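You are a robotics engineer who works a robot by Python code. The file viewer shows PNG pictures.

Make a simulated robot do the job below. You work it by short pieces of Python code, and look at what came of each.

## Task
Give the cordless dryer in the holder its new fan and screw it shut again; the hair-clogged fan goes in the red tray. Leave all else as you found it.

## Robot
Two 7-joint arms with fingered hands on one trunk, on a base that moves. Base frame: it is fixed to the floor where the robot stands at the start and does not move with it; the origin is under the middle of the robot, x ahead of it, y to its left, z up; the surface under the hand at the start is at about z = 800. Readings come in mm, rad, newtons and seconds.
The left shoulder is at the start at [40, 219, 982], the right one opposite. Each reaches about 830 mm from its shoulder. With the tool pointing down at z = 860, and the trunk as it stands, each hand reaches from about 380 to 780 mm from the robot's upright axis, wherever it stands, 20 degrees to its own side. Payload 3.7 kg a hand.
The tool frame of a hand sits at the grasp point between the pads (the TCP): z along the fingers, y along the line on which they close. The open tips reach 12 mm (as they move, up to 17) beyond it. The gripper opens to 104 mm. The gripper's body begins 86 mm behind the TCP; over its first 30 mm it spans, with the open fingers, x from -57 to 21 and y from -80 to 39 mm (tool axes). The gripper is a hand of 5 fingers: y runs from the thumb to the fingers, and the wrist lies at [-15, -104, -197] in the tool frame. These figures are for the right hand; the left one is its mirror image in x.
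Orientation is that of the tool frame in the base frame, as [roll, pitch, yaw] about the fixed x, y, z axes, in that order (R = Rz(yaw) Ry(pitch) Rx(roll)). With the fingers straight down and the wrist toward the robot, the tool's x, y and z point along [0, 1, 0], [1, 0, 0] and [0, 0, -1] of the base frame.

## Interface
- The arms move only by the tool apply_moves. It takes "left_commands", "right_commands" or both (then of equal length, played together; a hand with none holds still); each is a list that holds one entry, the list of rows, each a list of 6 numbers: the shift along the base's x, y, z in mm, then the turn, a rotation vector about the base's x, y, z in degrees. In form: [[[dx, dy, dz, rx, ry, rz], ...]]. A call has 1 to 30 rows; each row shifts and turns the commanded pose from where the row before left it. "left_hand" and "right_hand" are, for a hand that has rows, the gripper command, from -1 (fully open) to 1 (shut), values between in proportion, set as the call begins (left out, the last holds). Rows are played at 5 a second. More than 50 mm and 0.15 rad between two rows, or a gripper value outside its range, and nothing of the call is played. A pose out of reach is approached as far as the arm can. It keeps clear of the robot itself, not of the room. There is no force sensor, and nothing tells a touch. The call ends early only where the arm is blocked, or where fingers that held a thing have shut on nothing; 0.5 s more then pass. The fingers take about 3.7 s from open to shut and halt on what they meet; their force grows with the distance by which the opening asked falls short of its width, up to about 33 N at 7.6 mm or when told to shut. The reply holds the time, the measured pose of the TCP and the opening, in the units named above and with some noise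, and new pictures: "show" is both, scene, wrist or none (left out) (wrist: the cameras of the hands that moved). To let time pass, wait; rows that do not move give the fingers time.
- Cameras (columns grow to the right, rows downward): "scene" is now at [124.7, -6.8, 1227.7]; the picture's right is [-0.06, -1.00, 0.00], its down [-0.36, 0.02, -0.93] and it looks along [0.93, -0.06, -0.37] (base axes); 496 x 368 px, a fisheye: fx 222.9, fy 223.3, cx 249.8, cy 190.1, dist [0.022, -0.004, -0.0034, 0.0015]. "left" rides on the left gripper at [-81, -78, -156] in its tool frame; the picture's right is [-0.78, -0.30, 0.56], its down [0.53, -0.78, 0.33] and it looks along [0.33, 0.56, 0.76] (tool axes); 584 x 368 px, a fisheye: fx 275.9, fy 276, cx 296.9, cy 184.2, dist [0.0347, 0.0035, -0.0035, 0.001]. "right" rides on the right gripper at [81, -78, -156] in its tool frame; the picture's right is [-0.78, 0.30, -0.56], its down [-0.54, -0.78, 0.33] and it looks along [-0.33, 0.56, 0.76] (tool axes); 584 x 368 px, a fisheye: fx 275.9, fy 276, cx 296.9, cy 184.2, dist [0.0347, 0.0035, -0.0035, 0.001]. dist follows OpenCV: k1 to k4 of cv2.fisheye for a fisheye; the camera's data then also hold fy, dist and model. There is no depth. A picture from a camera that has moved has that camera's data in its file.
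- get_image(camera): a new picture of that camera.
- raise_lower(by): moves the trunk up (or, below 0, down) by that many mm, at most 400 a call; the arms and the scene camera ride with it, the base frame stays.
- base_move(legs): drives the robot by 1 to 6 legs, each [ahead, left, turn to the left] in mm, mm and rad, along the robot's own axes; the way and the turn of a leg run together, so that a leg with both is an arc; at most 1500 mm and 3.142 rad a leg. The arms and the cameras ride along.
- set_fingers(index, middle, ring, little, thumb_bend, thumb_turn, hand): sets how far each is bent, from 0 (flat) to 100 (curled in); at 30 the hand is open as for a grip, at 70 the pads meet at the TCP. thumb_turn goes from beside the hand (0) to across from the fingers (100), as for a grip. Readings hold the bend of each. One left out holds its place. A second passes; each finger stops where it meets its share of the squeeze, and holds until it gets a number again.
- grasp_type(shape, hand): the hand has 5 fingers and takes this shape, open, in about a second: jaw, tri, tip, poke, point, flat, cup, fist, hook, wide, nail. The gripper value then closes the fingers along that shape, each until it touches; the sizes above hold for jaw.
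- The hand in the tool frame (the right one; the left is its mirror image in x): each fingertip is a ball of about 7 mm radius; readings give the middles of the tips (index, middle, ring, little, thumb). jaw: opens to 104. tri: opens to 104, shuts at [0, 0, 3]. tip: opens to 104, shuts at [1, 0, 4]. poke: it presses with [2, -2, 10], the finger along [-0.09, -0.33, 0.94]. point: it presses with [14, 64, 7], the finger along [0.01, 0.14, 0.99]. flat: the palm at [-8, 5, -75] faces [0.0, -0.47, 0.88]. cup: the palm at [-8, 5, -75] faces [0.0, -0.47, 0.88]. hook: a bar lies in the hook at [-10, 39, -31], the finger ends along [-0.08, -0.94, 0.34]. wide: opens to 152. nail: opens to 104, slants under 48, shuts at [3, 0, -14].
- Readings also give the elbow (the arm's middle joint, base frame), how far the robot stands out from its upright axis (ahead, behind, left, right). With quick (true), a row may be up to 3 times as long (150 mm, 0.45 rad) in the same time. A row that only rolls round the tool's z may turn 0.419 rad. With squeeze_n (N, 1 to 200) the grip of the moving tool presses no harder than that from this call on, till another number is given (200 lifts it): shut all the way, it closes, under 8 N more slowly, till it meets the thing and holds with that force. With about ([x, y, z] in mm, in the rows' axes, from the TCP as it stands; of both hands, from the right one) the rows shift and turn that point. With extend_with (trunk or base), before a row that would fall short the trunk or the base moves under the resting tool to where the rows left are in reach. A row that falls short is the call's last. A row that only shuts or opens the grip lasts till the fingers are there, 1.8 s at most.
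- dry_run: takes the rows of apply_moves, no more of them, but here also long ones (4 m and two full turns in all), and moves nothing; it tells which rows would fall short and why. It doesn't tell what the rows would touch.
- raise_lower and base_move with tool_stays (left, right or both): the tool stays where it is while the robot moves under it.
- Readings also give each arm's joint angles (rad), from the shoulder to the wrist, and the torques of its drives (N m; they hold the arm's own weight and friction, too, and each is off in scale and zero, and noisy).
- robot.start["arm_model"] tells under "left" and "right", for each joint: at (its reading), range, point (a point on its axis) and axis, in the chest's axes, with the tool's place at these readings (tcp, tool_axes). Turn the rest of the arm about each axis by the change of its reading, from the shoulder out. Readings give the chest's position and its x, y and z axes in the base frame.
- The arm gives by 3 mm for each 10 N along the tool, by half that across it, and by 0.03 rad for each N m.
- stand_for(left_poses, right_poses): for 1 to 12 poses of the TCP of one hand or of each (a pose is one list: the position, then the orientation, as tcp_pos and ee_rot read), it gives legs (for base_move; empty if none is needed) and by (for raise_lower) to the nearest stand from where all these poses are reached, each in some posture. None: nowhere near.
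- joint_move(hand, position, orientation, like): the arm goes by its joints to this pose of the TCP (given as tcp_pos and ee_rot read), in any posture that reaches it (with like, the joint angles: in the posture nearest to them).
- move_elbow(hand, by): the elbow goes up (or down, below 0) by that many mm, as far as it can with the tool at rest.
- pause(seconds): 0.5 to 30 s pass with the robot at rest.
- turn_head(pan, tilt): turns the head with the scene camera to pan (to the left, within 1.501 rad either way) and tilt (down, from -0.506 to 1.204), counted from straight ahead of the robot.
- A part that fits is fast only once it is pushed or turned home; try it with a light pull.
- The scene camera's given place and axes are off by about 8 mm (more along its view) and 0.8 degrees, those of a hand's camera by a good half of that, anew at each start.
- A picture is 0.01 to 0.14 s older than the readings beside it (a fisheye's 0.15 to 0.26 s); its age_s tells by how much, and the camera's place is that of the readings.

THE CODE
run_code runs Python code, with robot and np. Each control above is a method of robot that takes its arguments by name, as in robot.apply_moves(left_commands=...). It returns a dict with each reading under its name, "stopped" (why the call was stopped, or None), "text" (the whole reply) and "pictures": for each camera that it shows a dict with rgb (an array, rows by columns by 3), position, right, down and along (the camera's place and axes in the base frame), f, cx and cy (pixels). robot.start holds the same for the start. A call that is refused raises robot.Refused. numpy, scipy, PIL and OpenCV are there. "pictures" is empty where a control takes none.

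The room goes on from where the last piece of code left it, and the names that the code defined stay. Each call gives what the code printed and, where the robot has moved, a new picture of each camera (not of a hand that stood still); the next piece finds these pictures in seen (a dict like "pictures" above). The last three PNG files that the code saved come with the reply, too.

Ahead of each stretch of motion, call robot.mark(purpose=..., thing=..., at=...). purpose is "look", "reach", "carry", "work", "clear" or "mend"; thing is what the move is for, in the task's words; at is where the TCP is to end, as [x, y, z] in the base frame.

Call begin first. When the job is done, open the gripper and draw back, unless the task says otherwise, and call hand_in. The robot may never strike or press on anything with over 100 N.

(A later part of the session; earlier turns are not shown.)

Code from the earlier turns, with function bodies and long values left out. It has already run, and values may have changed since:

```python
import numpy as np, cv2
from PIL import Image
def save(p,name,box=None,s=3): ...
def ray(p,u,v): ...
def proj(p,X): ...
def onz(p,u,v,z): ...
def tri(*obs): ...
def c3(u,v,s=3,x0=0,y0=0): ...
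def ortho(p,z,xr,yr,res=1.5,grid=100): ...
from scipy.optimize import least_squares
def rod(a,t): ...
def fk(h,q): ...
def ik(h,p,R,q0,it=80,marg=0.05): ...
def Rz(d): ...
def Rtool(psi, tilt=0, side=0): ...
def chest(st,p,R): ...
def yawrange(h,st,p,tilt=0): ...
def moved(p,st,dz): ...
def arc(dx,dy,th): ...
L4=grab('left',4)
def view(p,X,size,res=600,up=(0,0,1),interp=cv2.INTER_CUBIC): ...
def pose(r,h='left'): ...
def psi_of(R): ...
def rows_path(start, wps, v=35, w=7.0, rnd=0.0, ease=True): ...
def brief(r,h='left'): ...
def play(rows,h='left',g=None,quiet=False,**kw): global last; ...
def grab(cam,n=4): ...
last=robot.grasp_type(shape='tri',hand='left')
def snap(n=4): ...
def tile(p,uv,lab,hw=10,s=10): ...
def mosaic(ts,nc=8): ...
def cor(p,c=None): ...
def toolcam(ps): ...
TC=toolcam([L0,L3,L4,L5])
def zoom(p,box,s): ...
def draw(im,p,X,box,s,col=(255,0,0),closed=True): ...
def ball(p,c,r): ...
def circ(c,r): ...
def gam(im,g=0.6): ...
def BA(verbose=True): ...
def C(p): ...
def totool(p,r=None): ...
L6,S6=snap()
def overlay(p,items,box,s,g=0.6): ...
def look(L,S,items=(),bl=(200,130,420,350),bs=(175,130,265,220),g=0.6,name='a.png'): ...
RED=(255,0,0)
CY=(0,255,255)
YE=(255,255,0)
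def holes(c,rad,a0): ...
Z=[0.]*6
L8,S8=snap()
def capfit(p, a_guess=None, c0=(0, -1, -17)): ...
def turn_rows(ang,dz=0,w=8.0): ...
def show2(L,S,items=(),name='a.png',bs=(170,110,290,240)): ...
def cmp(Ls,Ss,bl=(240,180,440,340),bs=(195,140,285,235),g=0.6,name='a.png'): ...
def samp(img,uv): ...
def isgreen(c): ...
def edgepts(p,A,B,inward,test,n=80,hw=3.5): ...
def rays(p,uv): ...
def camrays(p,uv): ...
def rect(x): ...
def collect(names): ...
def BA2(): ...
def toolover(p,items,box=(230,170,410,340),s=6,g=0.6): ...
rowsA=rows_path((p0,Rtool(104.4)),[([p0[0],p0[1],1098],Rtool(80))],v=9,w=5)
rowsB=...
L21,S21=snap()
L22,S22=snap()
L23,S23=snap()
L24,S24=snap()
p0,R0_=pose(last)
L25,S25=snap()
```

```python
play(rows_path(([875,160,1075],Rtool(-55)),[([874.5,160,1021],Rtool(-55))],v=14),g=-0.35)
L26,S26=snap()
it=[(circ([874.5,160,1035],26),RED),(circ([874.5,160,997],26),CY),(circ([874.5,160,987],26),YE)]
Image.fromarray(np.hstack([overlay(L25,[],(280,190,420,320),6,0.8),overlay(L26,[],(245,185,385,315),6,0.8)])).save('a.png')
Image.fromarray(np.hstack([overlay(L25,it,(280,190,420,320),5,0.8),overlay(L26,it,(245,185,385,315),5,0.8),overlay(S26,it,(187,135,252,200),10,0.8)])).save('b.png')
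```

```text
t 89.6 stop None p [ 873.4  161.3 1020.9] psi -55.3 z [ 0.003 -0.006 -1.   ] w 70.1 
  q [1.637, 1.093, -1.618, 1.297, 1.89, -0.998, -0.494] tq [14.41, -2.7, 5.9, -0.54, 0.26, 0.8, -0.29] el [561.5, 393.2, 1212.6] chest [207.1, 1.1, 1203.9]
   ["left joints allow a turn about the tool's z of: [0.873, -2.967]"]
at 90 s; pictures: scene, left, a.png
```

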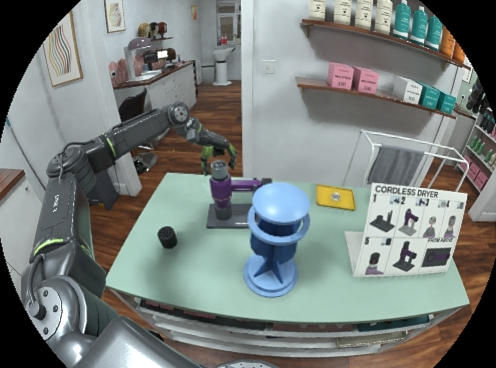

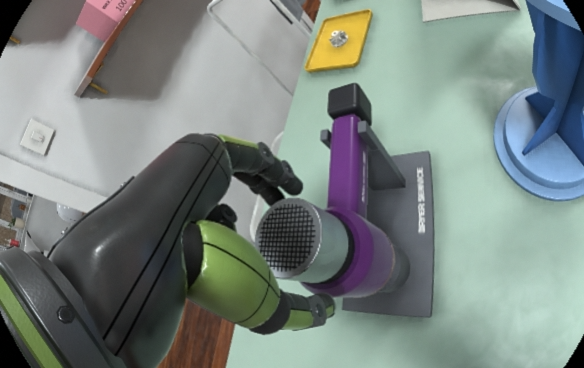

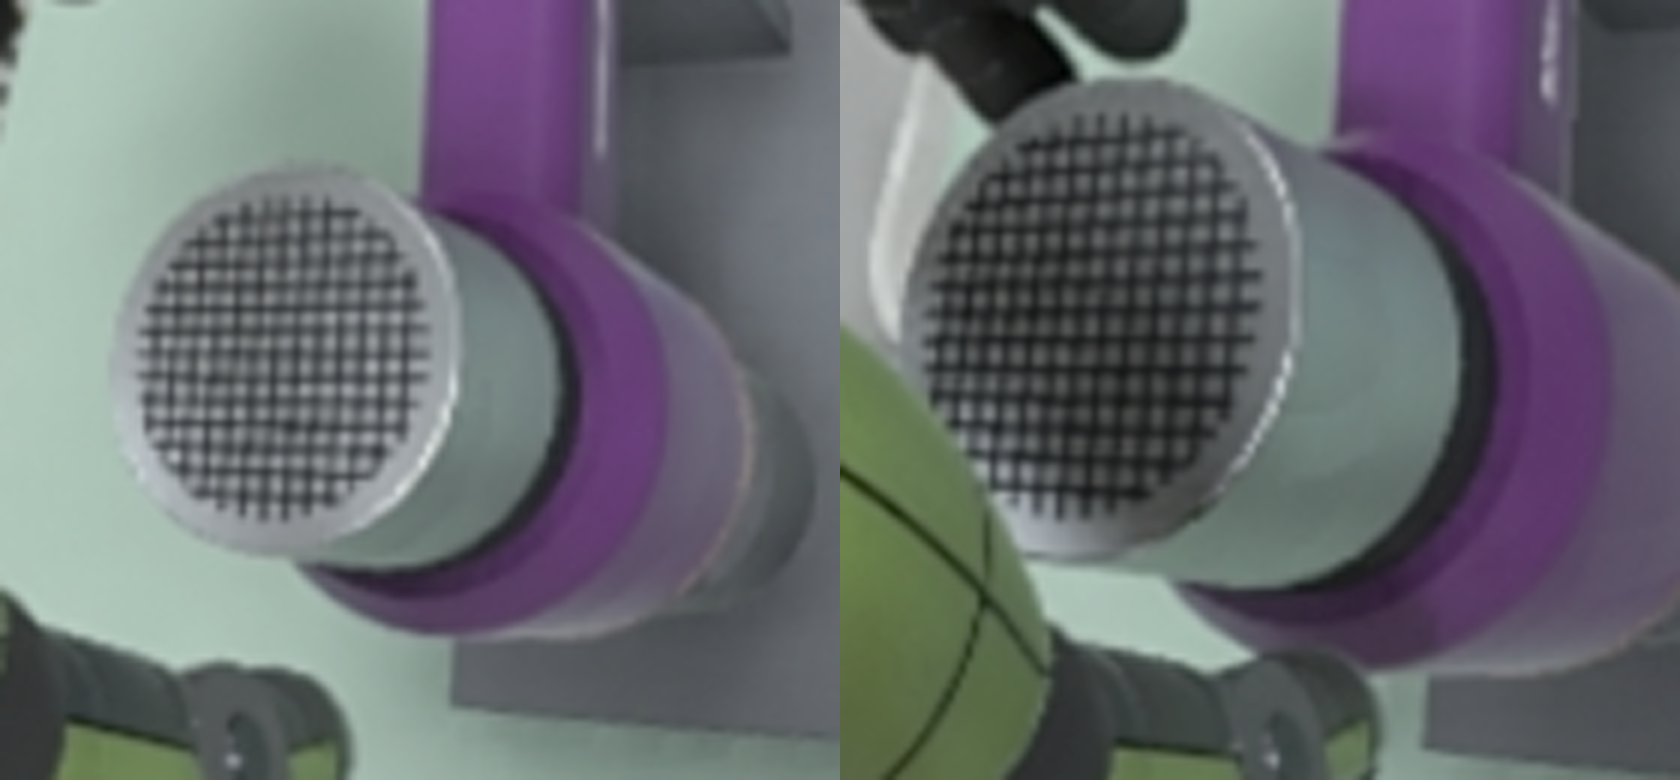

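View /workdir/runs/start0/b.png

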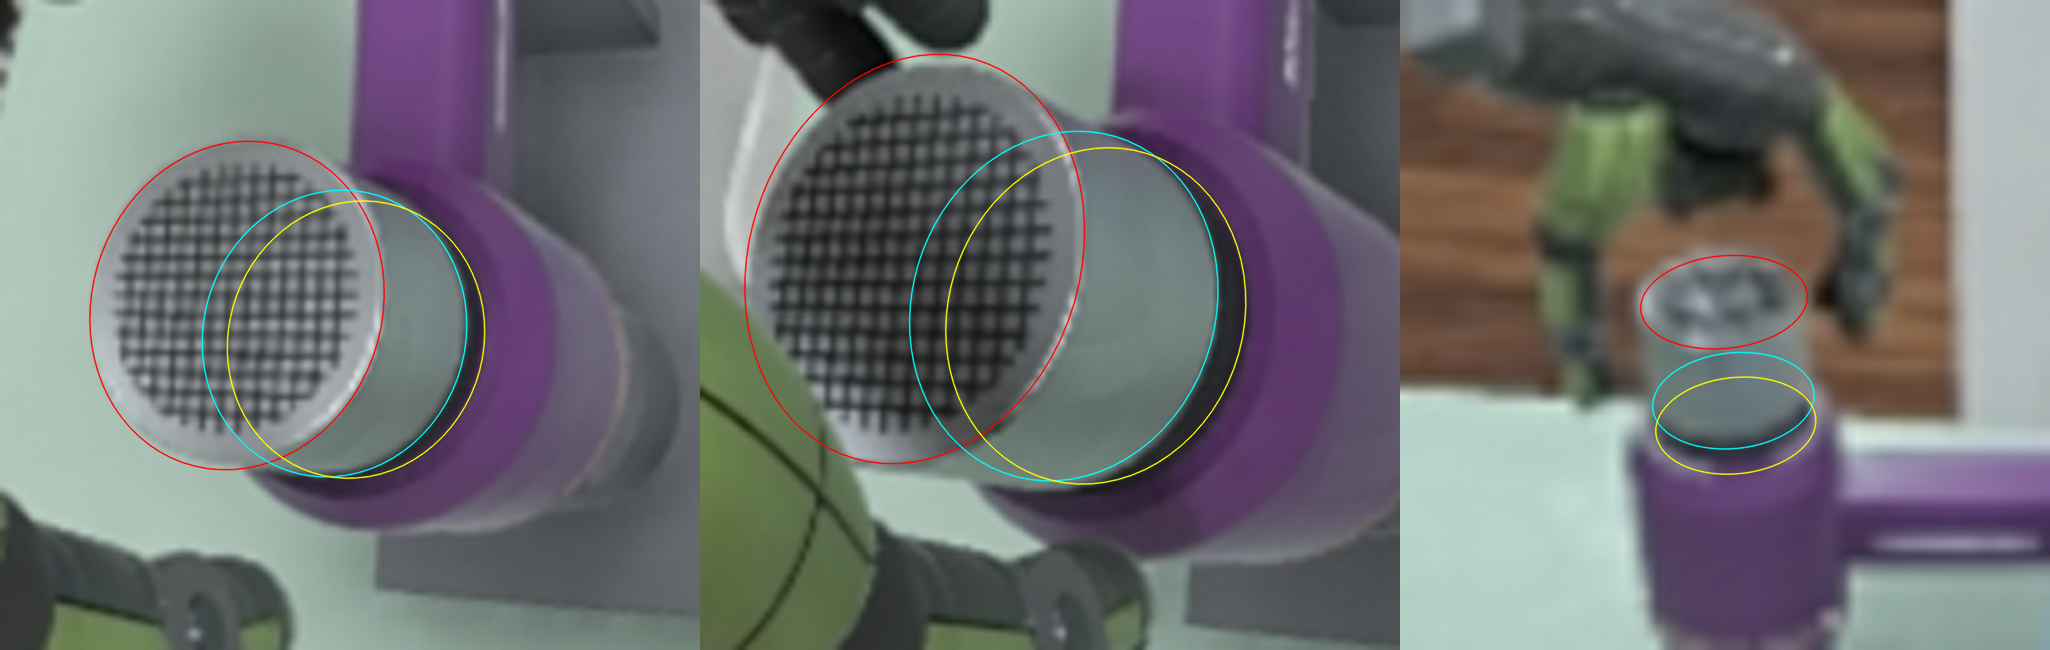

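```python
def fitcirc(cam,uv,z,r=None):
    X=np.array([onz(cam,*u,z) for u in uv])[:,:2]
    s=least_squares(lambda x:np.linalg.norm(X-x[:2],axis=1)-(x[2] if r is None else r),[*X.mean(0),20]);return s.x.round(2),round(float(np.std(s.fun)),2)
u26=[c3(u-840,v,6,245,185) for u,v in [(1120,113),(1262,285),(1070,522),(922,330),(1215,425),(1000,160),(1220,165)]]
u25=[c3(u,v,6,280,190) for u,v in [(285,196),(431,350),(275,522),(137,365),(395,455),(178,252),(395,245),(170,470)]]
for z in(-12,-14,-16):print(z,fitcirc(cor(TC),u26,z),fitcirc(cor(TC),u25,z+53.6))
```

```text
-12 (array([ 1.87,  1.44, 22.  ]), 0.24) (array([ 1.06,  0.73, 21.8 ]), 0.13)
-14 (array([ 0.67,  0.42, 21.68]), 0.24) (array([ 0.21, -0.  , 21.57]), 0.13)
-16 (array([-0.52, -0.61, 21.36]), 0.24) (array([-0.64, -0.73, 21.34]), 0.13)
at 90 s; pictures: none, as the robot has not moved
```

```python
robot.mark(purpose="work",thing="lift the mesh filter off the dryer",at=[874,160,1080])
play([Z],g=1,squeeze_n=20);print(last['left_fingertips'])
L27,S27=snap();filt_on=pose(last)
play([[0,0,2,0,0,0],[0,0,3,0,0,0],[0,0,3,0,0,0]]);print(last['left_fingertips'])
L28,S28=snap()
cmp([L27,L28],[S27,S28],g=0.8)
```

```text
t 91.5 stop None p [ 873.7  161.3 1020.9] psi -55.3 z [ 0.003 -0.006 -1.   ] w 40.8 
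  q [1.637, 1.093, -1.618, 1.297, 1.888, -0.998, -0.494] tq [15.08, -3.16, 6.03, -0.65, 0.28, 0.48, -0.25] el [561.5, 393.2, 1212.6] chest [207.4, 1.2, 1203.9]
   ["left joints allow a turn about the tool's z of: [0.873, -2.967]"]
[[-9.7, 28.2, 3.8], [9.4, 27.6, 4.4], [25.3, -6.7, -59.7], [36.5, -7.6, -66.1], [-0.5, -30.4, 3.2]]
t 92.6 stop None p [ 874.3  160.4 1028. ] psi -55.3 z [ 0.003 -0.006 -1.   ] w 40.2 
  q [1.649, 1.093, -1.611, 1.295, 1.887, -1.016, -0.489] tq [14.25, -3.57, 6.5, -0.89, 0.33, 0.8, -0.31] el [563.0, 389.5, 1216.0] chest [207.1, 1.2, 1203.9]
   ["left joints allow a turn about the tool's z of: [0.873, -2.967]"]
[[-9.7, 28.2, 3.8], [10.5, 26.3, 3.9], [25.0, -5.0, -65.0], [36.8, -6.4, -69.8], [-0.4, -29.6, 2.9]]
at 93 s; pictures: scene, left, a.png
```

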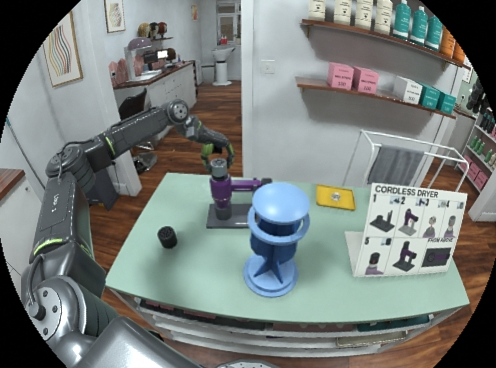

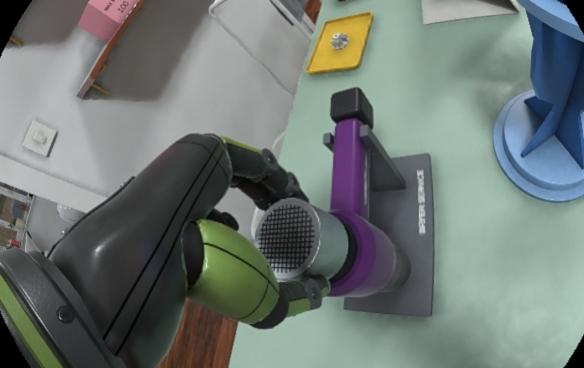

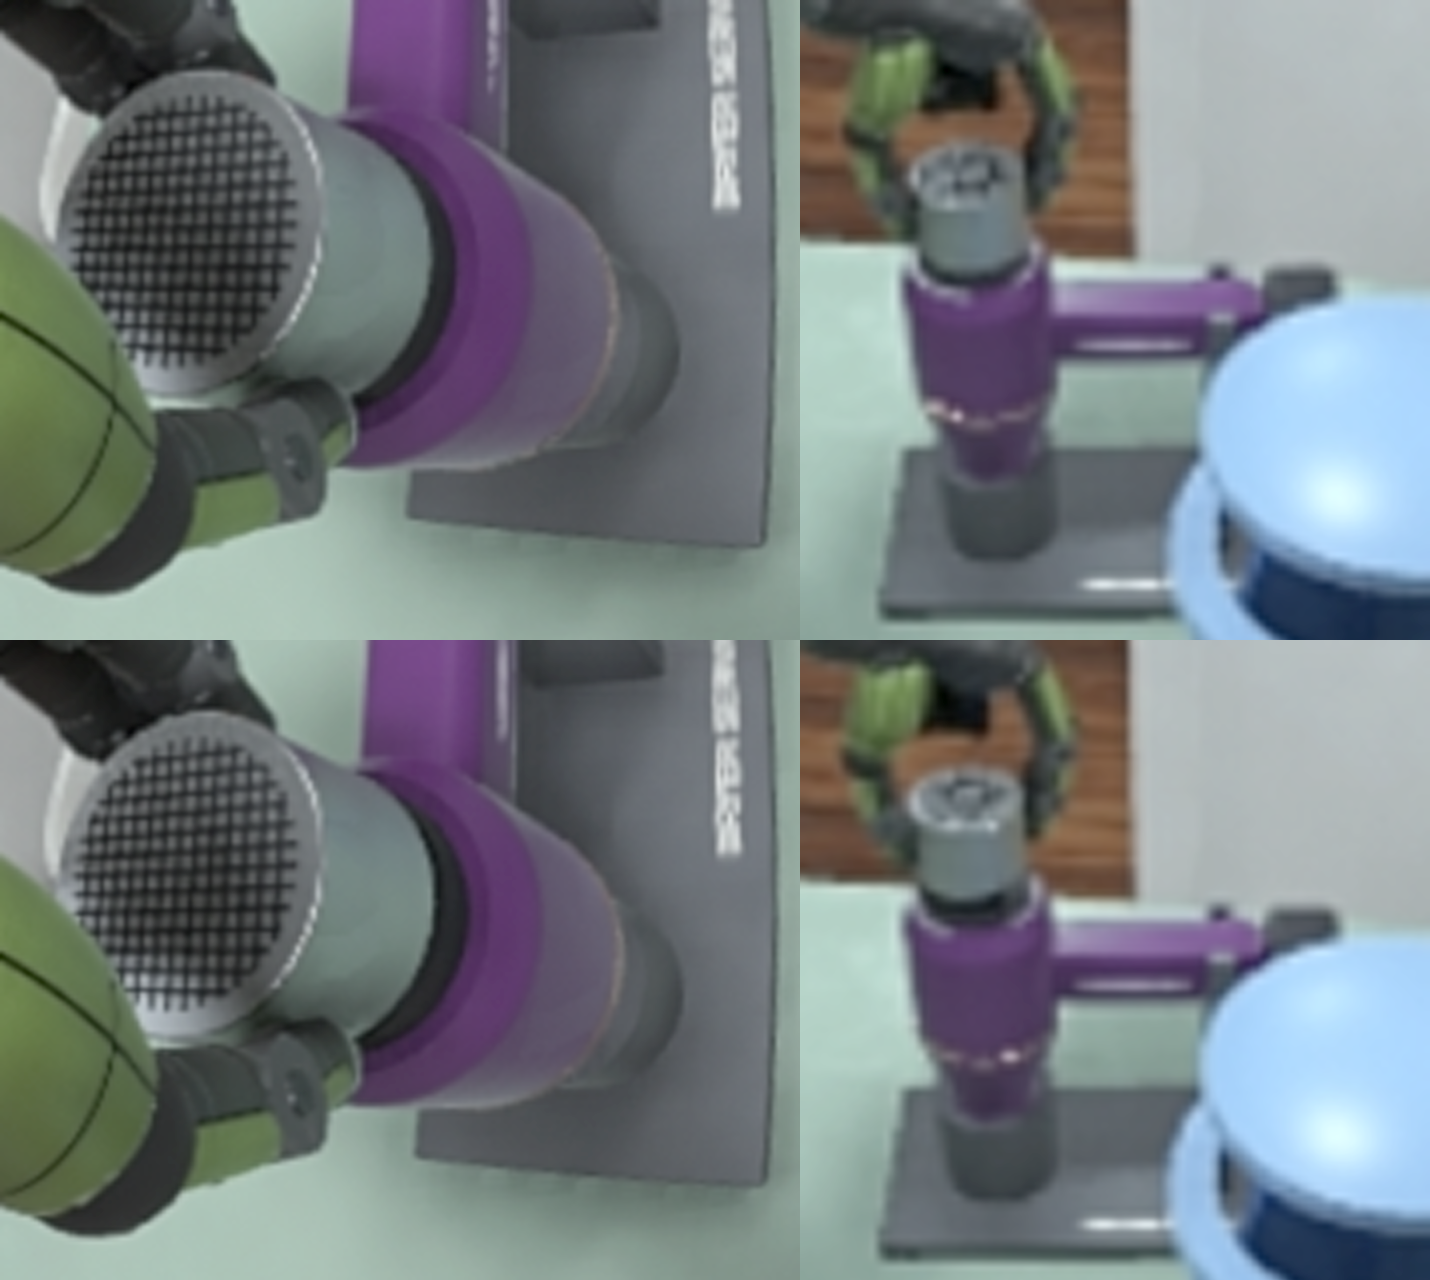

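```python
robot.mark(purpose="carry",thing="mesh filter, set aside on the table",at=[820,390,823])
play([[0,0,d,0,0,0] for d in (6,10,12,12,9)])
L29,S29=snap()
p0,R0_=pose(last);FSPOT=np.array([820,390.])
play(rows_path((p0,R0_),[([855,270,1078],Rtool(-48)),([*FSPOT,890],Rtool(-35)),([*FSPOT,830],Rtool(-35))],rnd=1.0))
L30,S30=snap()
play([[0,0,-3,0,0,0],[0,0,-2.5,0,0,0],[0,0,-1.5,0,0,0]])
L31,S31=snap()
cmp([L29,L30,L31],[S29,S30,S31],bs=(135,150,235,245),g=0.7)
```

```text
t 94.0 stop None p [ 873.7  159.7 1077.9] psi -55.1 z [ 0.002 -0.006 -1.   ] w 40.2 
  q [1.78, 1.07, -1.641, 1.262, 1.911, -1.117, -0.464] tq [13.65, -4.84, 6.01, -0.93, 0.22, 0.8, -0.33] el [565.3, 389.4, 1234.0] chest [206.6, 1.1, 1199.9]
   ["left joints allow a turn about the tool's z of: [0.873, -2.967]"]
t 97.1 stop None p [820.9 390.2 829.9] psi -35.3 z [ 0.003 -0.001 -1.   ] w 39.4 
  q [1.232, 1.396, -1.796, 1.157, 2.398, -0.555, -1.019] tq [10.02, 3.32, 5.19, -1.11, 0.27, 0.52, -0.28] el [486.2, 458.6, 1174.2] chest [205.7, 2.0, 1203.6]
   ["left joints allow a turn about the tool's z of: [0.698, -0.175]"]
t 97.9 stop None p [821.8 390.6 823.5] psi -35.3 z [ 0.001  0.    -1.   ] w 40.1 
  q [1.21, 1.386, -1.791, 1.143, 2.424, -0.545, -1.042] tq [9.64, 2.88, 4.58, -1.29, 0.26, 0.51, -0.27] el [489.0, 458.6, 1170.6] chest [205.8, 2.0, 1203.6]
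   ["left joints allow a turn about the tool's z of: [0.698, -0.175]"]
at 98 s; pictures: scene, left, a.png
```

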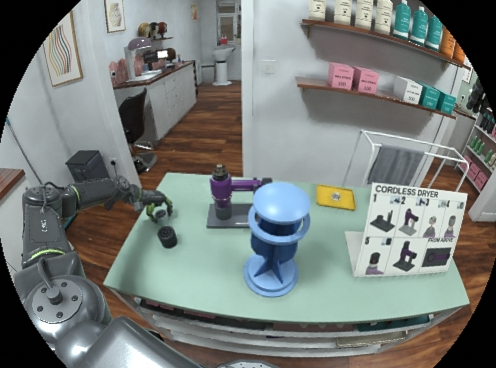

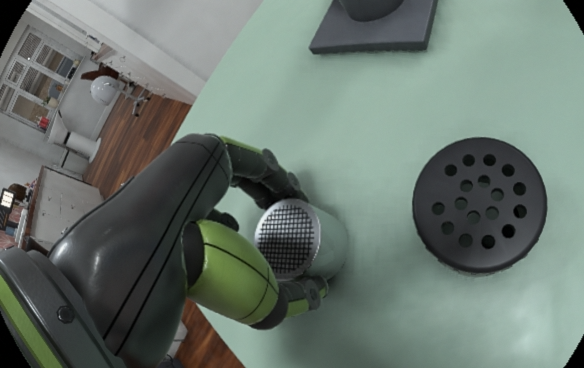

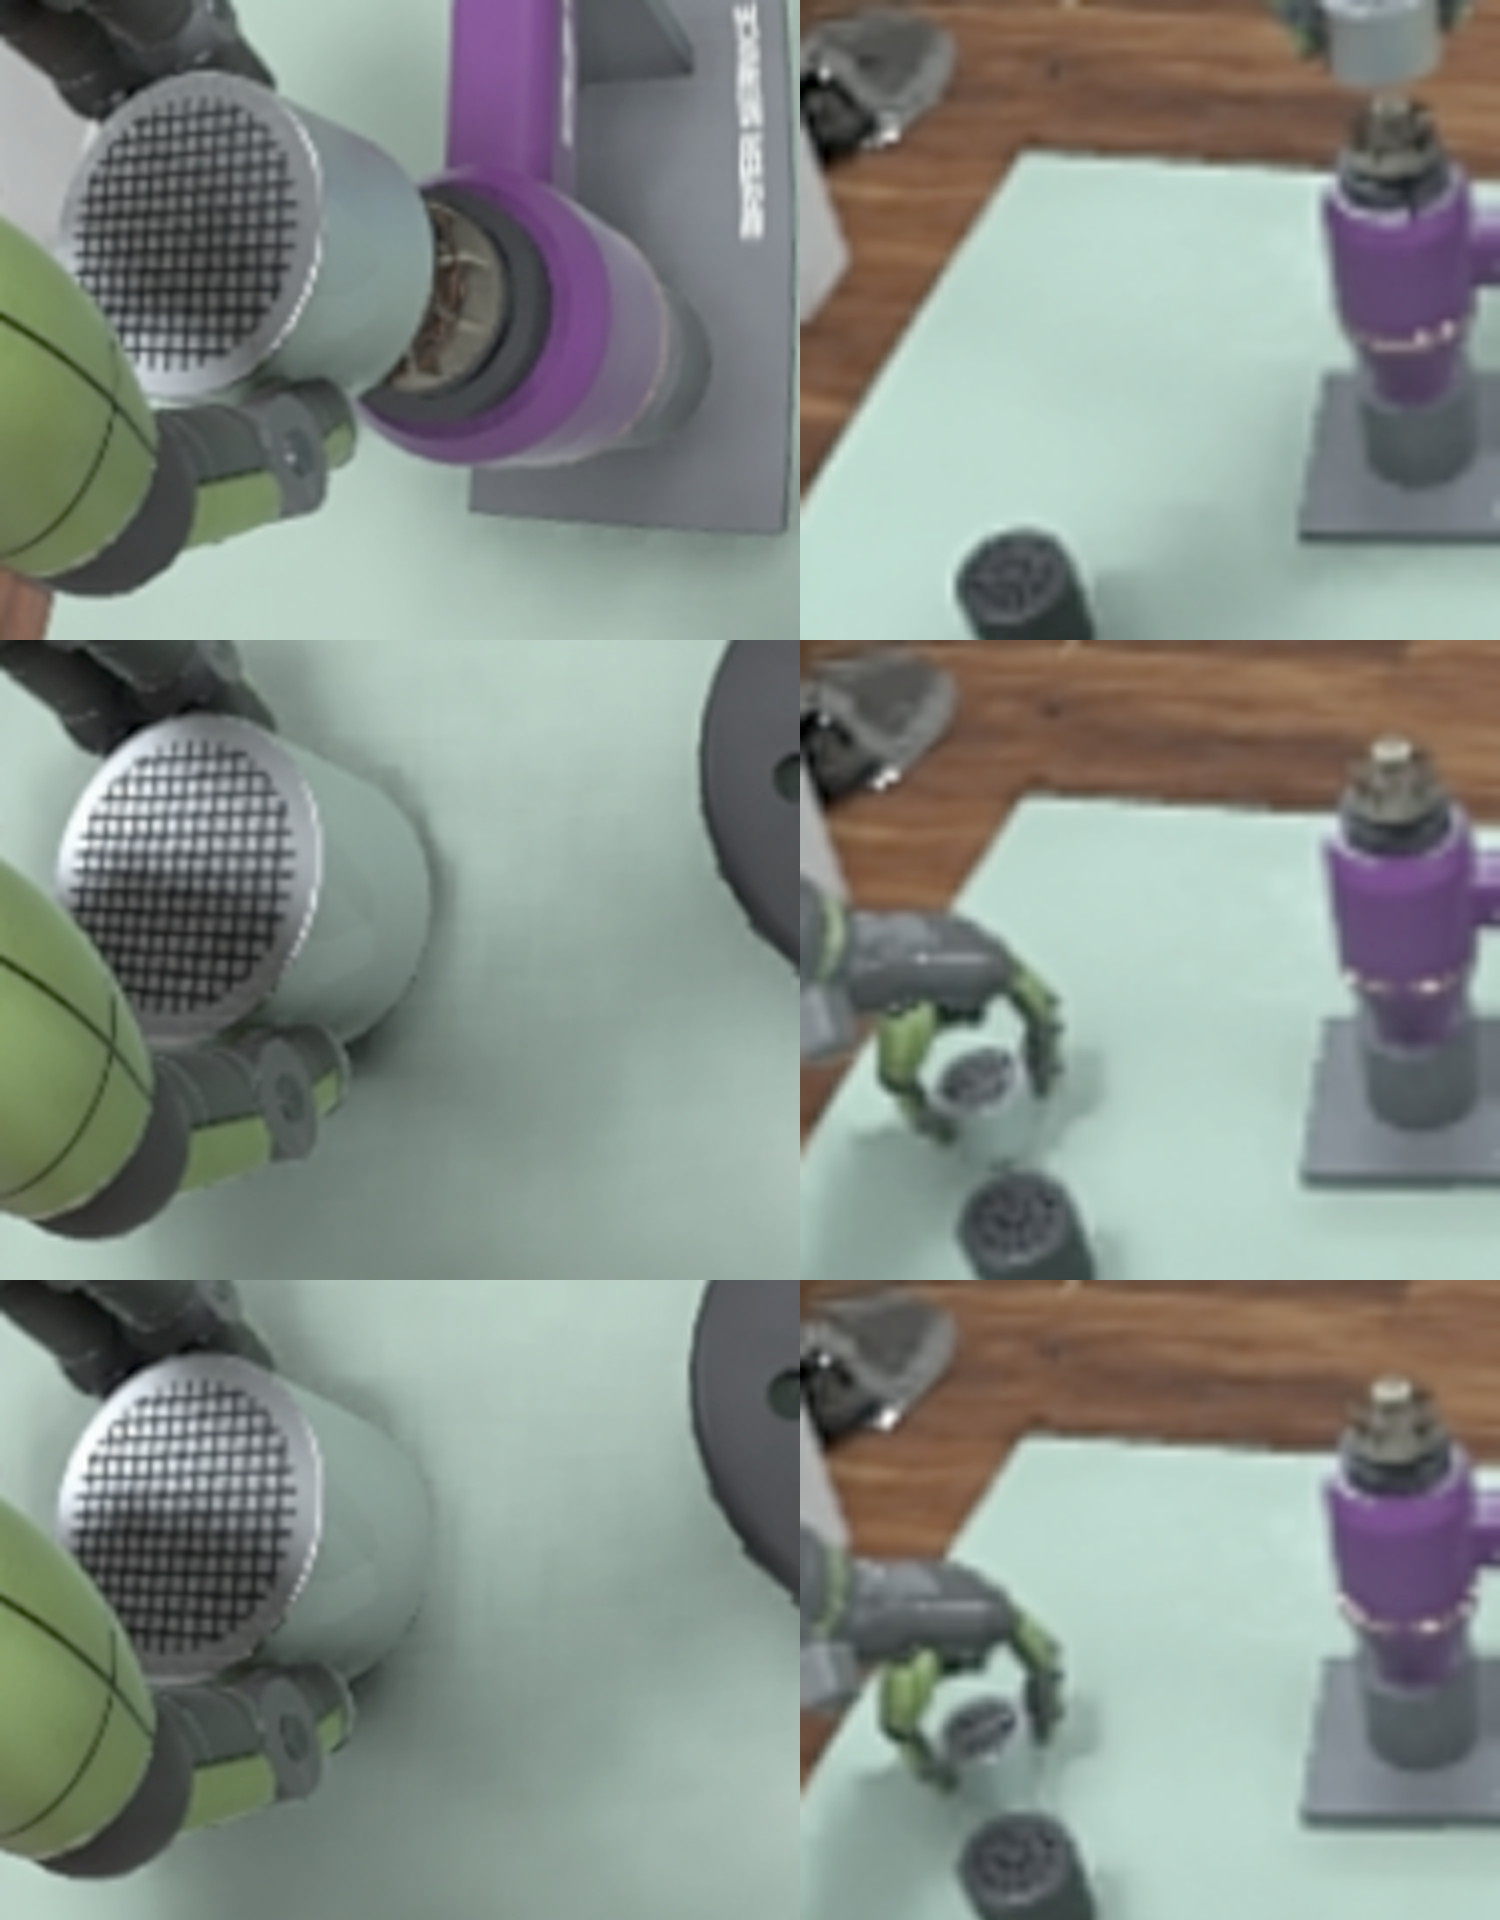

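```python
robot.mark(purpose="clear",thing="mesh filter",at=[821,390,880])
play([Z],g=-0.35)
L32,S32=snap();filtdown=pose(last)
robot.mark(purpose="reach",thing="hair-clogged fan",at=[874,160,1016])
p0,R0_=pose(last)
play(rows_path((p0,R0_),[([p0[0],p0[1],885],Rtool(-35)),([850,285,1065],Rtool(-48)),([874.5,160,1060],Rtool(-55))],rnd=1.0))
L33,S33=snap()
show2(L33,S33)
Image.fromarray(np.hstack([overlay(L33,[],(285,200,405,310),8,0.7),overlay(S33,[],(195,145,250,200),16,0.7)])).save('b.png')
```

```text
t 99.3 stop None p [821.8 390.3 823.6] psi -35.3 z [ 0.001  0.    -1.   ] w 71.4 
  q [1.21, 1.386, -1.791, 1.145, 2.423, -0.545, -1.042] tq [9.44, 2.96, 4.95, -1.38, 0.3, 0.52, -0.33] el [489.0, 458.6, 1170.6] chest [205.7, 1.9, 1203.6]
   ["left joints allow a turn about the tool's z of: [0.698, -0.175]"]
t 102.5 stop None p [ 872.4  160.2 1058.9] psi -54.9 z [-0.01   0.001 -1.   ] w 71.4 
  q [1.768, 1.075, -1.677, 1.276, 1.916, -1.079, -0.464] tq [14.33, -4.35, 6.52, -0.39, 0.3, 0.85, -0.27] el [563.8, 387.1, 1231.8] chest [207.0, 0.6, 1199.4]
   ["left joints allow a turn about the tool's z of: [0.873, -2.967]"]
at 103 s; pictures: scene, left, a.png, b.png
```

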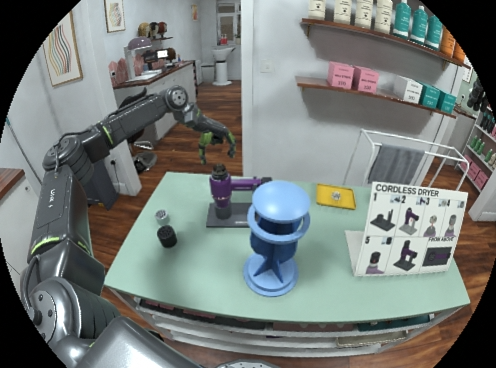

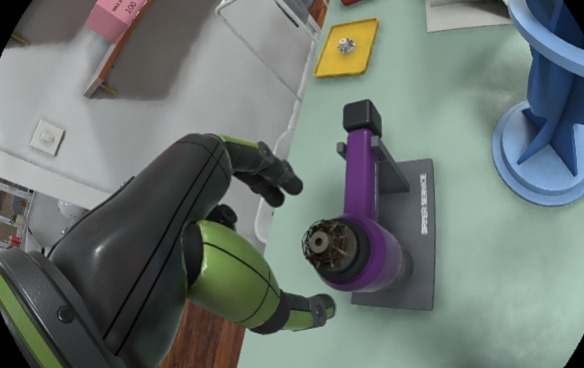

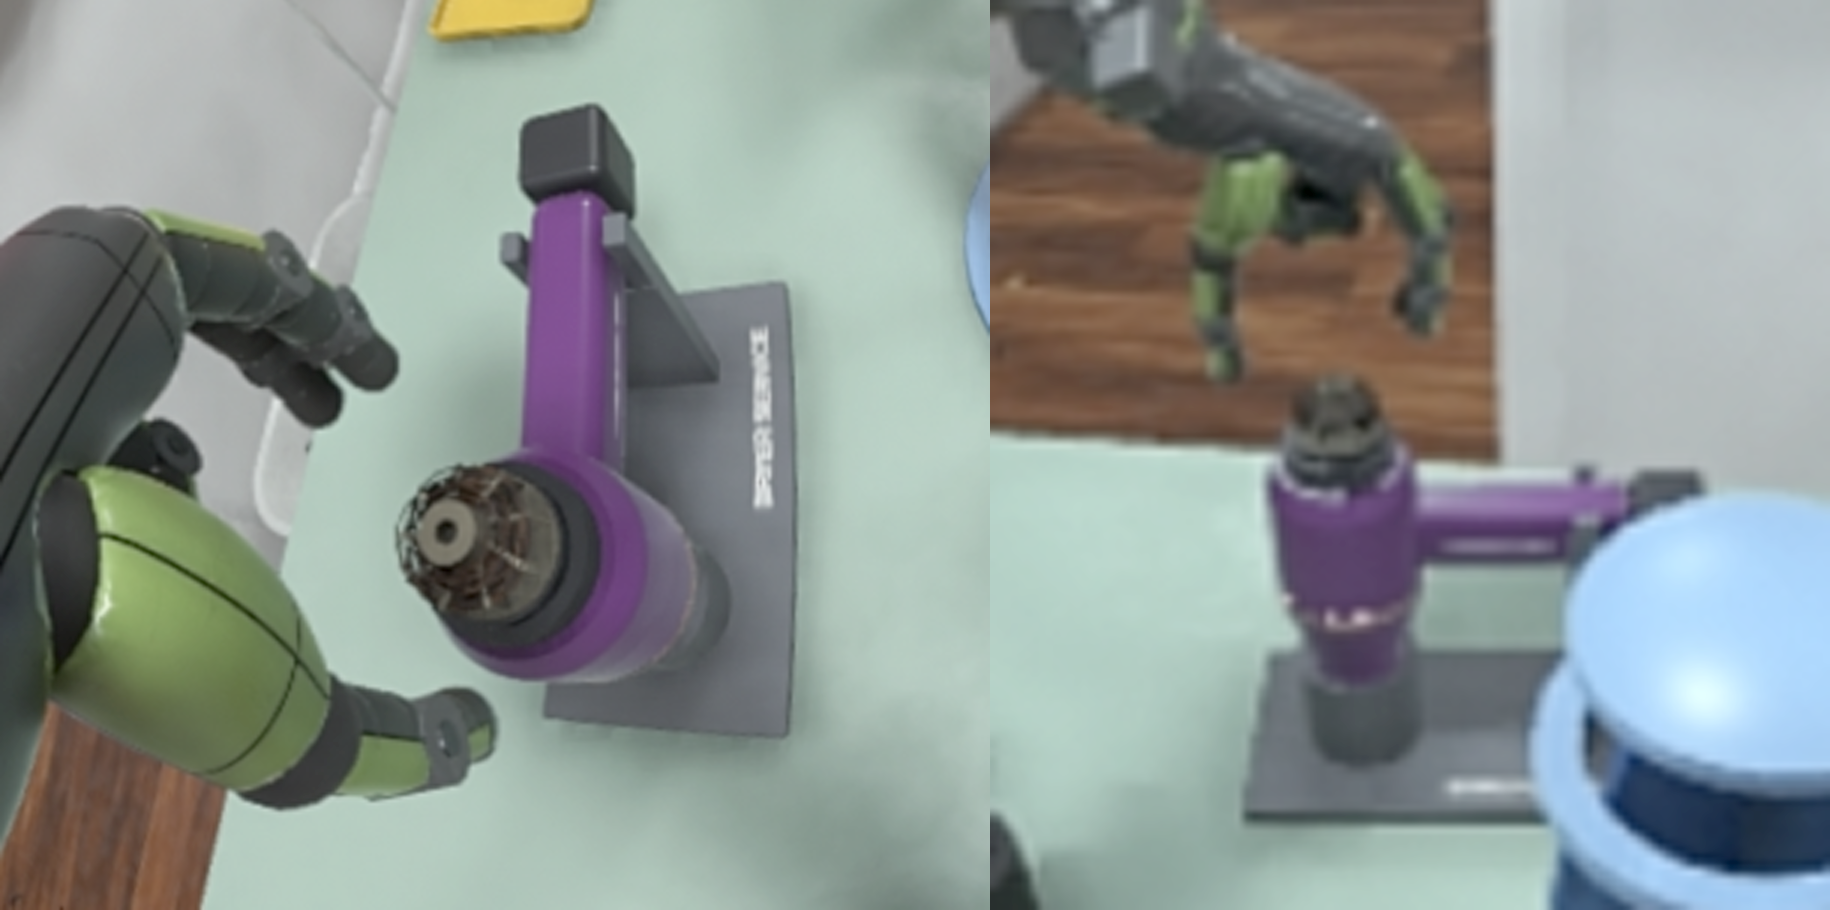

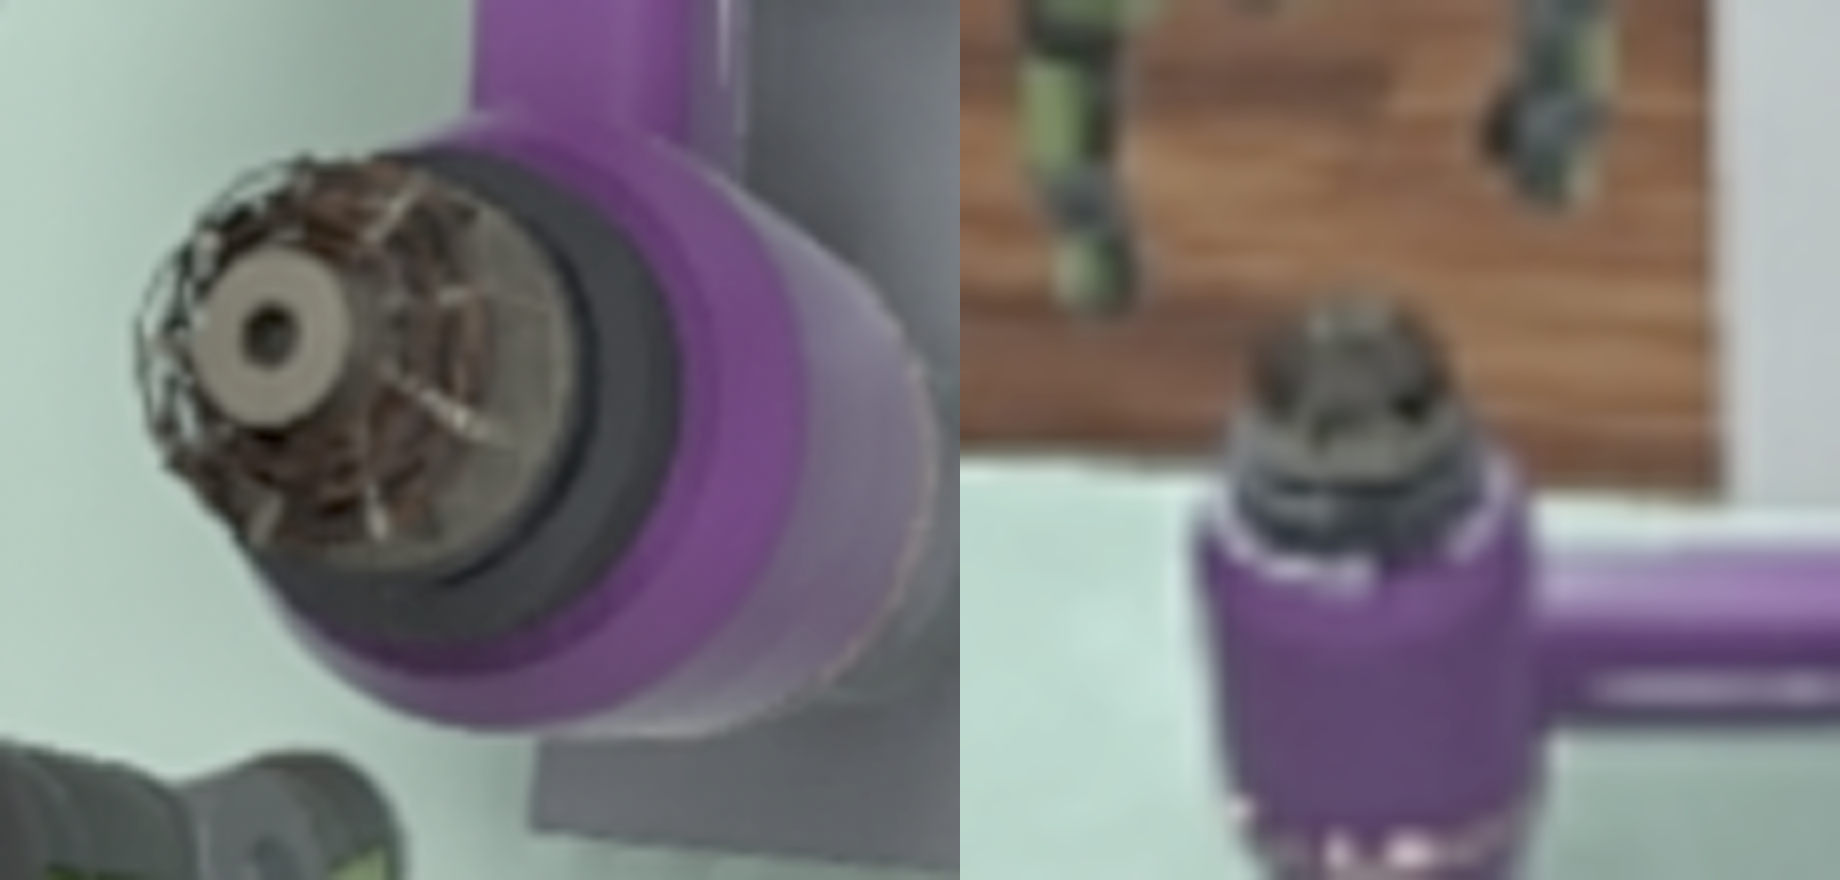

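```python
c=C(L33);f8=lambda u,v:c3(u,v,8,285,200)
def onaxis(c,uv,ax):
    o,d=ray(c,*uv);t=((np.array(ax)-o[:2])@d[:2])/(d[:2]@d[:2]);return (o+t*d).round(1)
print('hub',onaxis(c,f8(270,337),(874.5,160.5)),tri((c,*f8(270,337)),(C(S30),*c3(1391-800,749-640,7,135,150))))
hub=[f8(*u) for u in[(275,247),(353,330),(267,428),(190,345)]]
disc=[f8(*u) for u in[(490,208),(555,280),(574,360),(548,470),(480,545),(400,573)]]
neckb=[f8(*u) for u in[(540,170),(640,255),(682,380),(640,530),(540,620),(430,650)]]
tips=[f8(*u) for u in[(415,186),(470,288),(466,412),(378,508),(262,515),(172,460),(305,160)]]
for z in(1034,1031,1028):print('hub',z,fitcirc(c,hub,z))
for z in(1026,1023,1020,1017):print('tips',z,fitcirc(c,tips,z))
for z in(1006,1003,1000):print('disc',z,fitcirc(c,disc,z))
for z in(990,987,984):print('neck',z,fitcirc(c,neckb,z))
Image.fromarray(np.hstack([view(C(p),(1030,-289,815),70,450) for p in (L26,L33,L8,L4)])).save('a.png')
```

```text
hub [ 873.9  155.5 1029.6] (array([ 868.1,  157.5, 1037.4]), [1.6, 1.6])
hub 1034 (array([871.24, 155.88,   8.51]), 0.06)
hub 1031 (array([873.02, 155.65,   8.65]), 0.06)
hub 1028 (array([874.8 , 155.42,   8.8 ]), 0.06)
tips 1026 (array([871.91, 155.01,  17.84]), 0.41)
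tips 1023 (array([873.63, 154.77,  18.13]), 0.42)
tips 1020 (array([875.34, 154.54,  18.42]), 0.43)
tips 1017 (array([877.05, 154.3 ,  18.72]), 0.43)
disc 1006 (array([872.61, 155.91,  20.16]), 0.02)
disc 1003 (array([874.17, 155.71,  20.46]), 0.02)
disc 1000 (array([875.72, 155.51,  20.76]), 0.02)
neck 990 (array([874.07, 156.26,  27.16]), 0.21)
neck 987 (array([875.53, 156.08,  27.53]), 0.21)
neck 984 (array([877.  , 155.9 ,  27.91]), 0.22)
at 103 s; pictures: a.png
```

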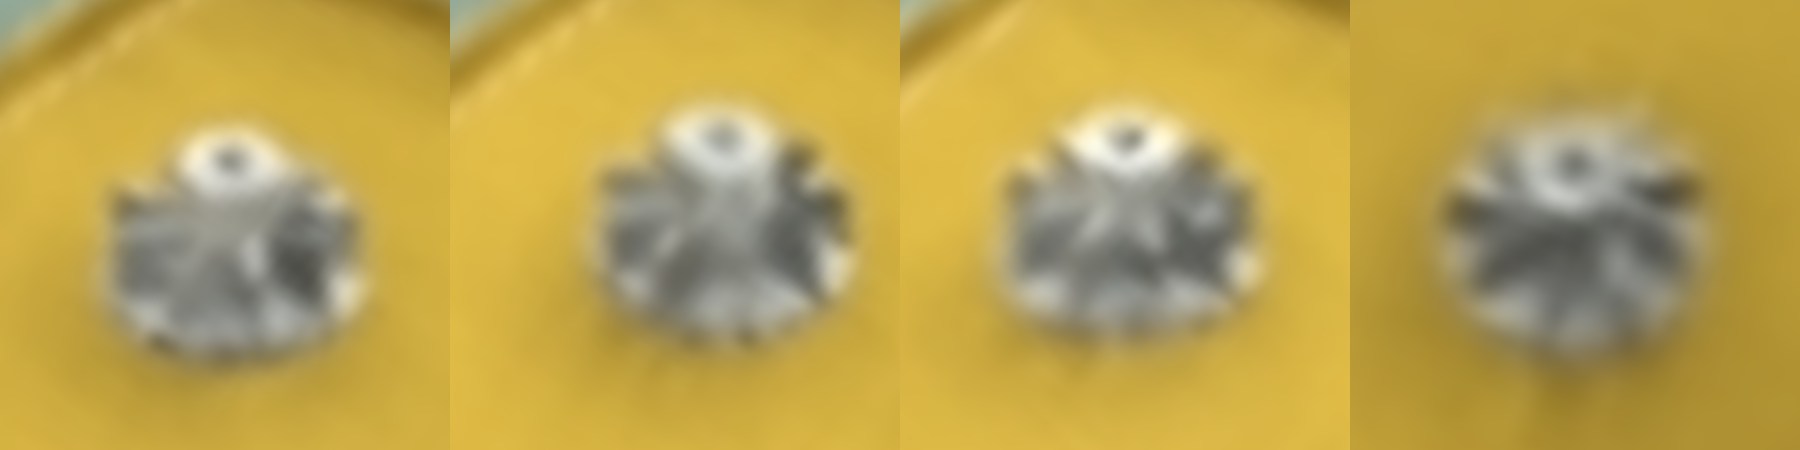

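```python
L34,S34=snap();print(L33['position'],L34['position'],L33['sd'],L33['along'],L34['along'])
for p in(L25,L26,L29,L33,L34):
    tp,R=pose(p['r']);print(R.T@(p['position']-tp),R.T@p['along'],R.T@p['right'])
ims=[]
for p in(L25,L26,L29,L34):
    ims.append(ortho(C(p),809,(790,970),(-30,260),0.4,50))
Image.fromarray(mosaic(ims,2)).save('a.png')
ims=[]
for p in(L25,L26,L29,L34,L6,L21):
    ims.append(gam(ortho(C(p),989,(820,930),(105,215),0.22,20)))
Image.fromarray(mosaic(ims,3)).save('b.png')
```

```text
[ 762.2  176.1 1214.9] [ 762.2  176.1 1214.9] [0. 0. 0.] [ 0.588 -0.262 -0.765] [ 0.588 -0.262 -0.765]
[ -81.816  -76.142 -155.561] [0.335 0.555 0.762] [-0.776 -0.295  0.557]
[ -80.543  -76.099 -155.125] [0.334 0.553 0.763] [-0.778 -0.294  0.554]
[ -80.404  -78.154 -155.779] [0.333 0.557 0.761] [-0.776 -0.296  0.556]
[ -82.154  -77.348 -154.922] [0.336 0.557 0.759] [-0.775 -0.294  0.559]
[ -82.154  -77.348 -154.922] [0.336 0.557 0.759] [-0.775 -0.294  0.559]
at 103 s; pictures: a.png, b.png
```

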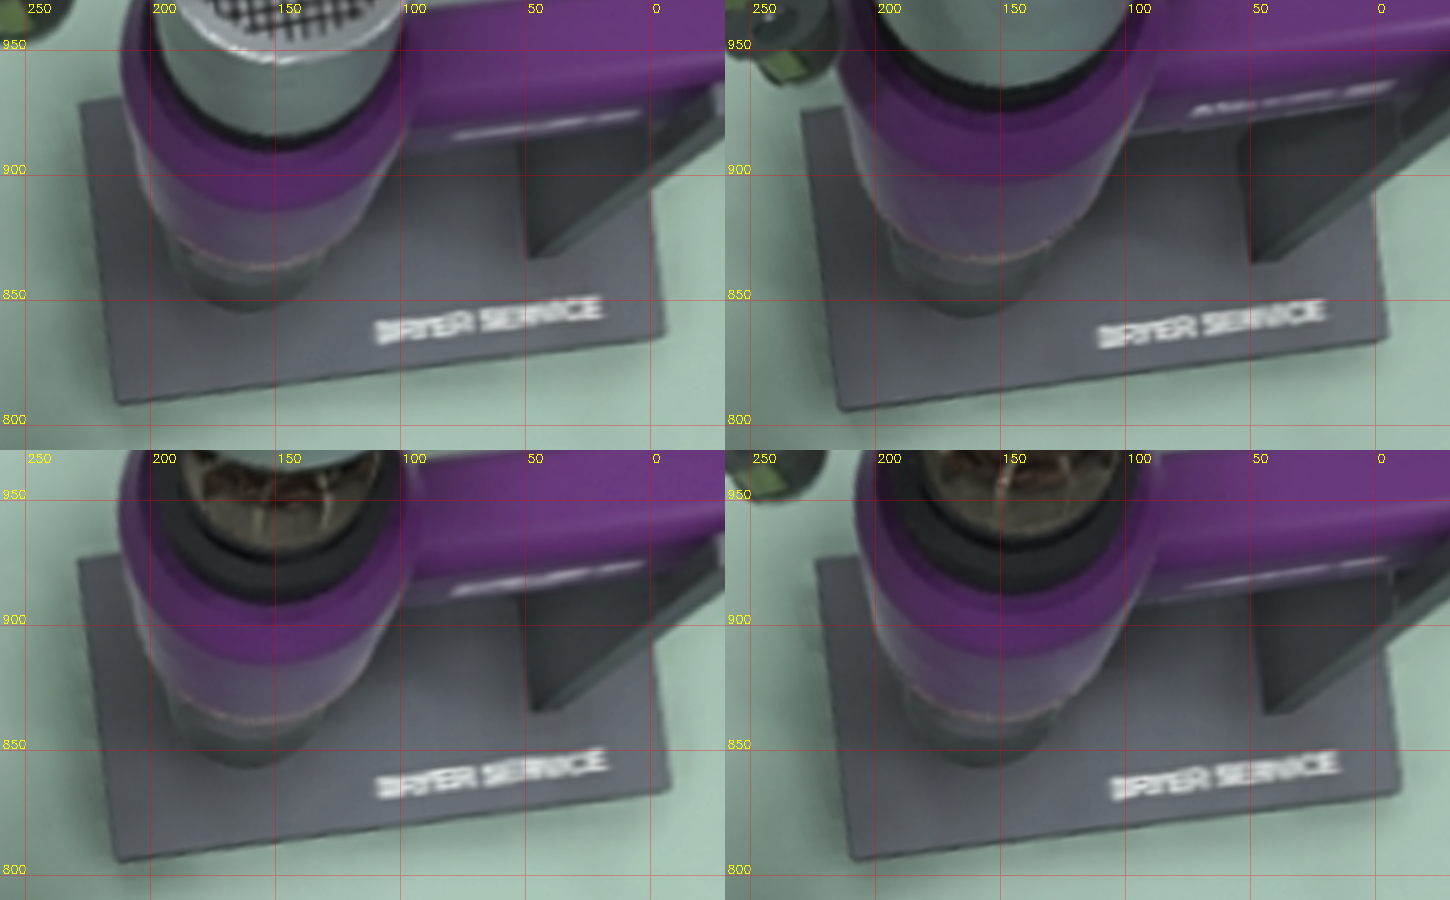

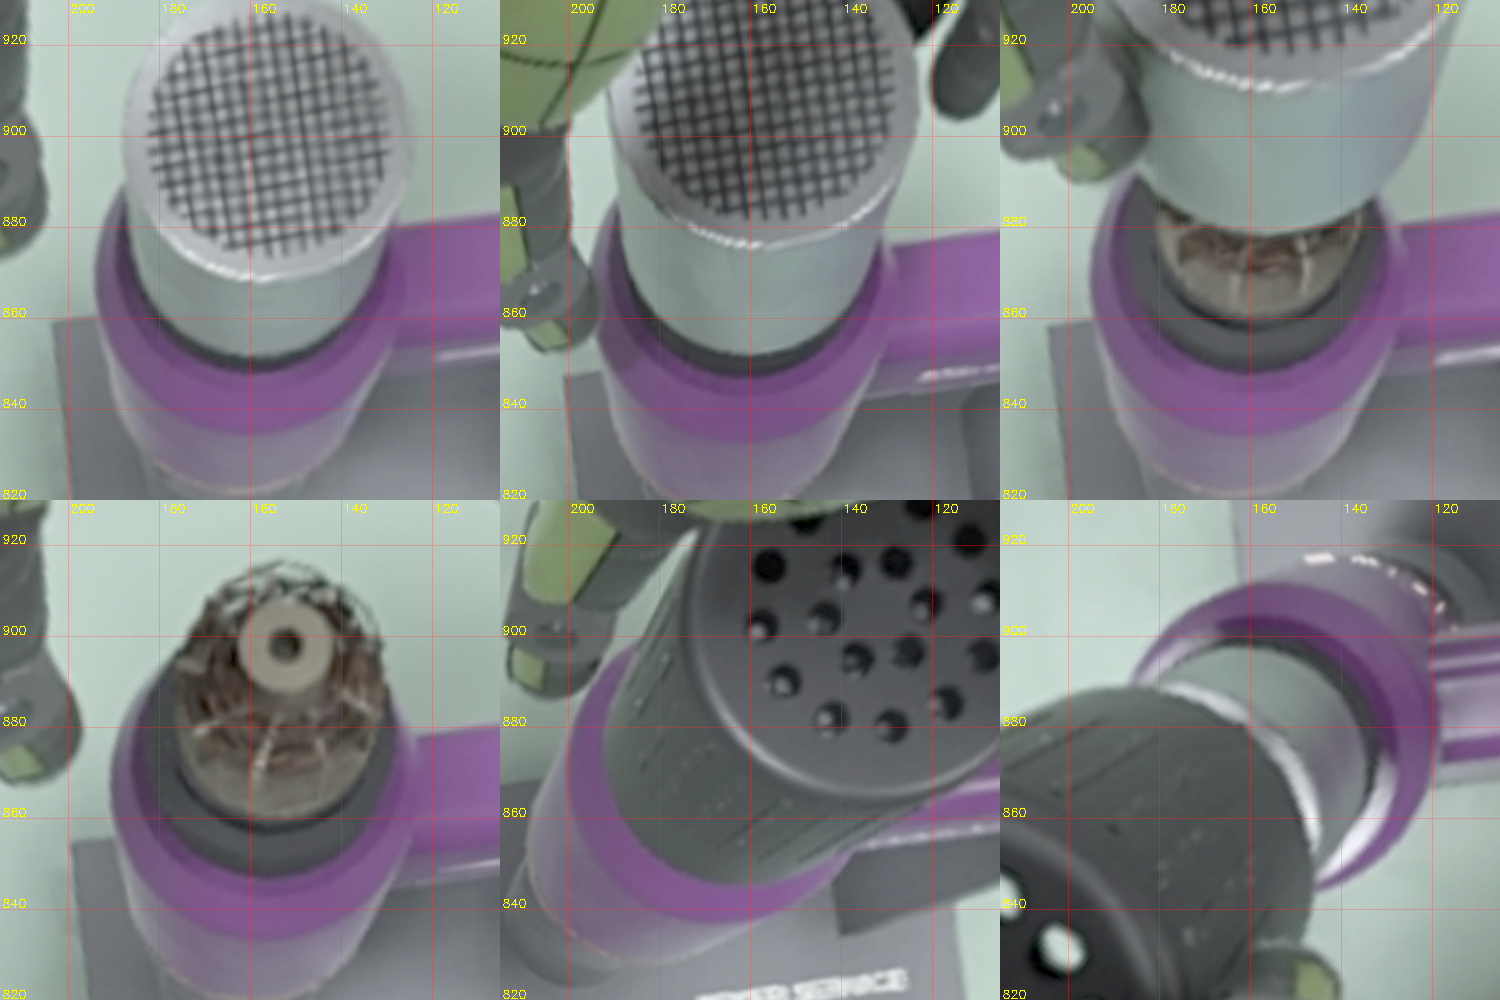

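```python
tp,R=pose(last);X=onz(cor(TC),*f8(270,337),tp[2]-1030.3);print(X)
d=R@np.array([X[0],X[1],0]);print(d)
play(rows_path((tp,Rtool(-55)),[([tp[0]+d[0],tp[1]+d[1],1040],Rtool(-55)),([tp[0]+d[0],tp[1]+d[1],1016],Rtool(-55))],v=12,rnd=0.6),g=-0.15)
L35,S35=snap()
def fanmodel(c):
    # c = middle of the hub's top in the tool frame
    c=np.array(c,float);return [(circ(c,8.7),RED),(circ(c,3),RED),(circ(c+[0,0,27.5],20.5),CY)]
def tshow(L,S,items=(),box=(250,185,390,315),sb=(190,140,255,205),name='a.png',g=0.7):
    Image.fromarray(np.hstack([toolover(L,items,box,7,g),gam(zoom(S,sb,14),g)])).save(name)
tshow(L35,S35,fanmodel([0,0,pose(last)[0][2]-1030.3]))
```

```text
[-0.902  3.88  28.6  ]
[ 1.491 -3.695 -0.019]
t 104.2 stop None p [ 874.5  156.4 1015.1] psi -54.9 z [-0.006  0.001 -1.   ] w 59.6 
  q [1.674, 1.075, -1.674, 1.288, 1.906, -0.986, -0.482] tq [14.7, -4.31, 6.45, -0.93, 0.2, 0.74, -0.23] el [566.1, 388.2, 1214.0] chest [207.0, 0.8, 1199.4]
   ["left joints allow a turn about the tool's z of: [0.873, -2.967]"]
at 104 s; pictures: scene, left, a.png
```

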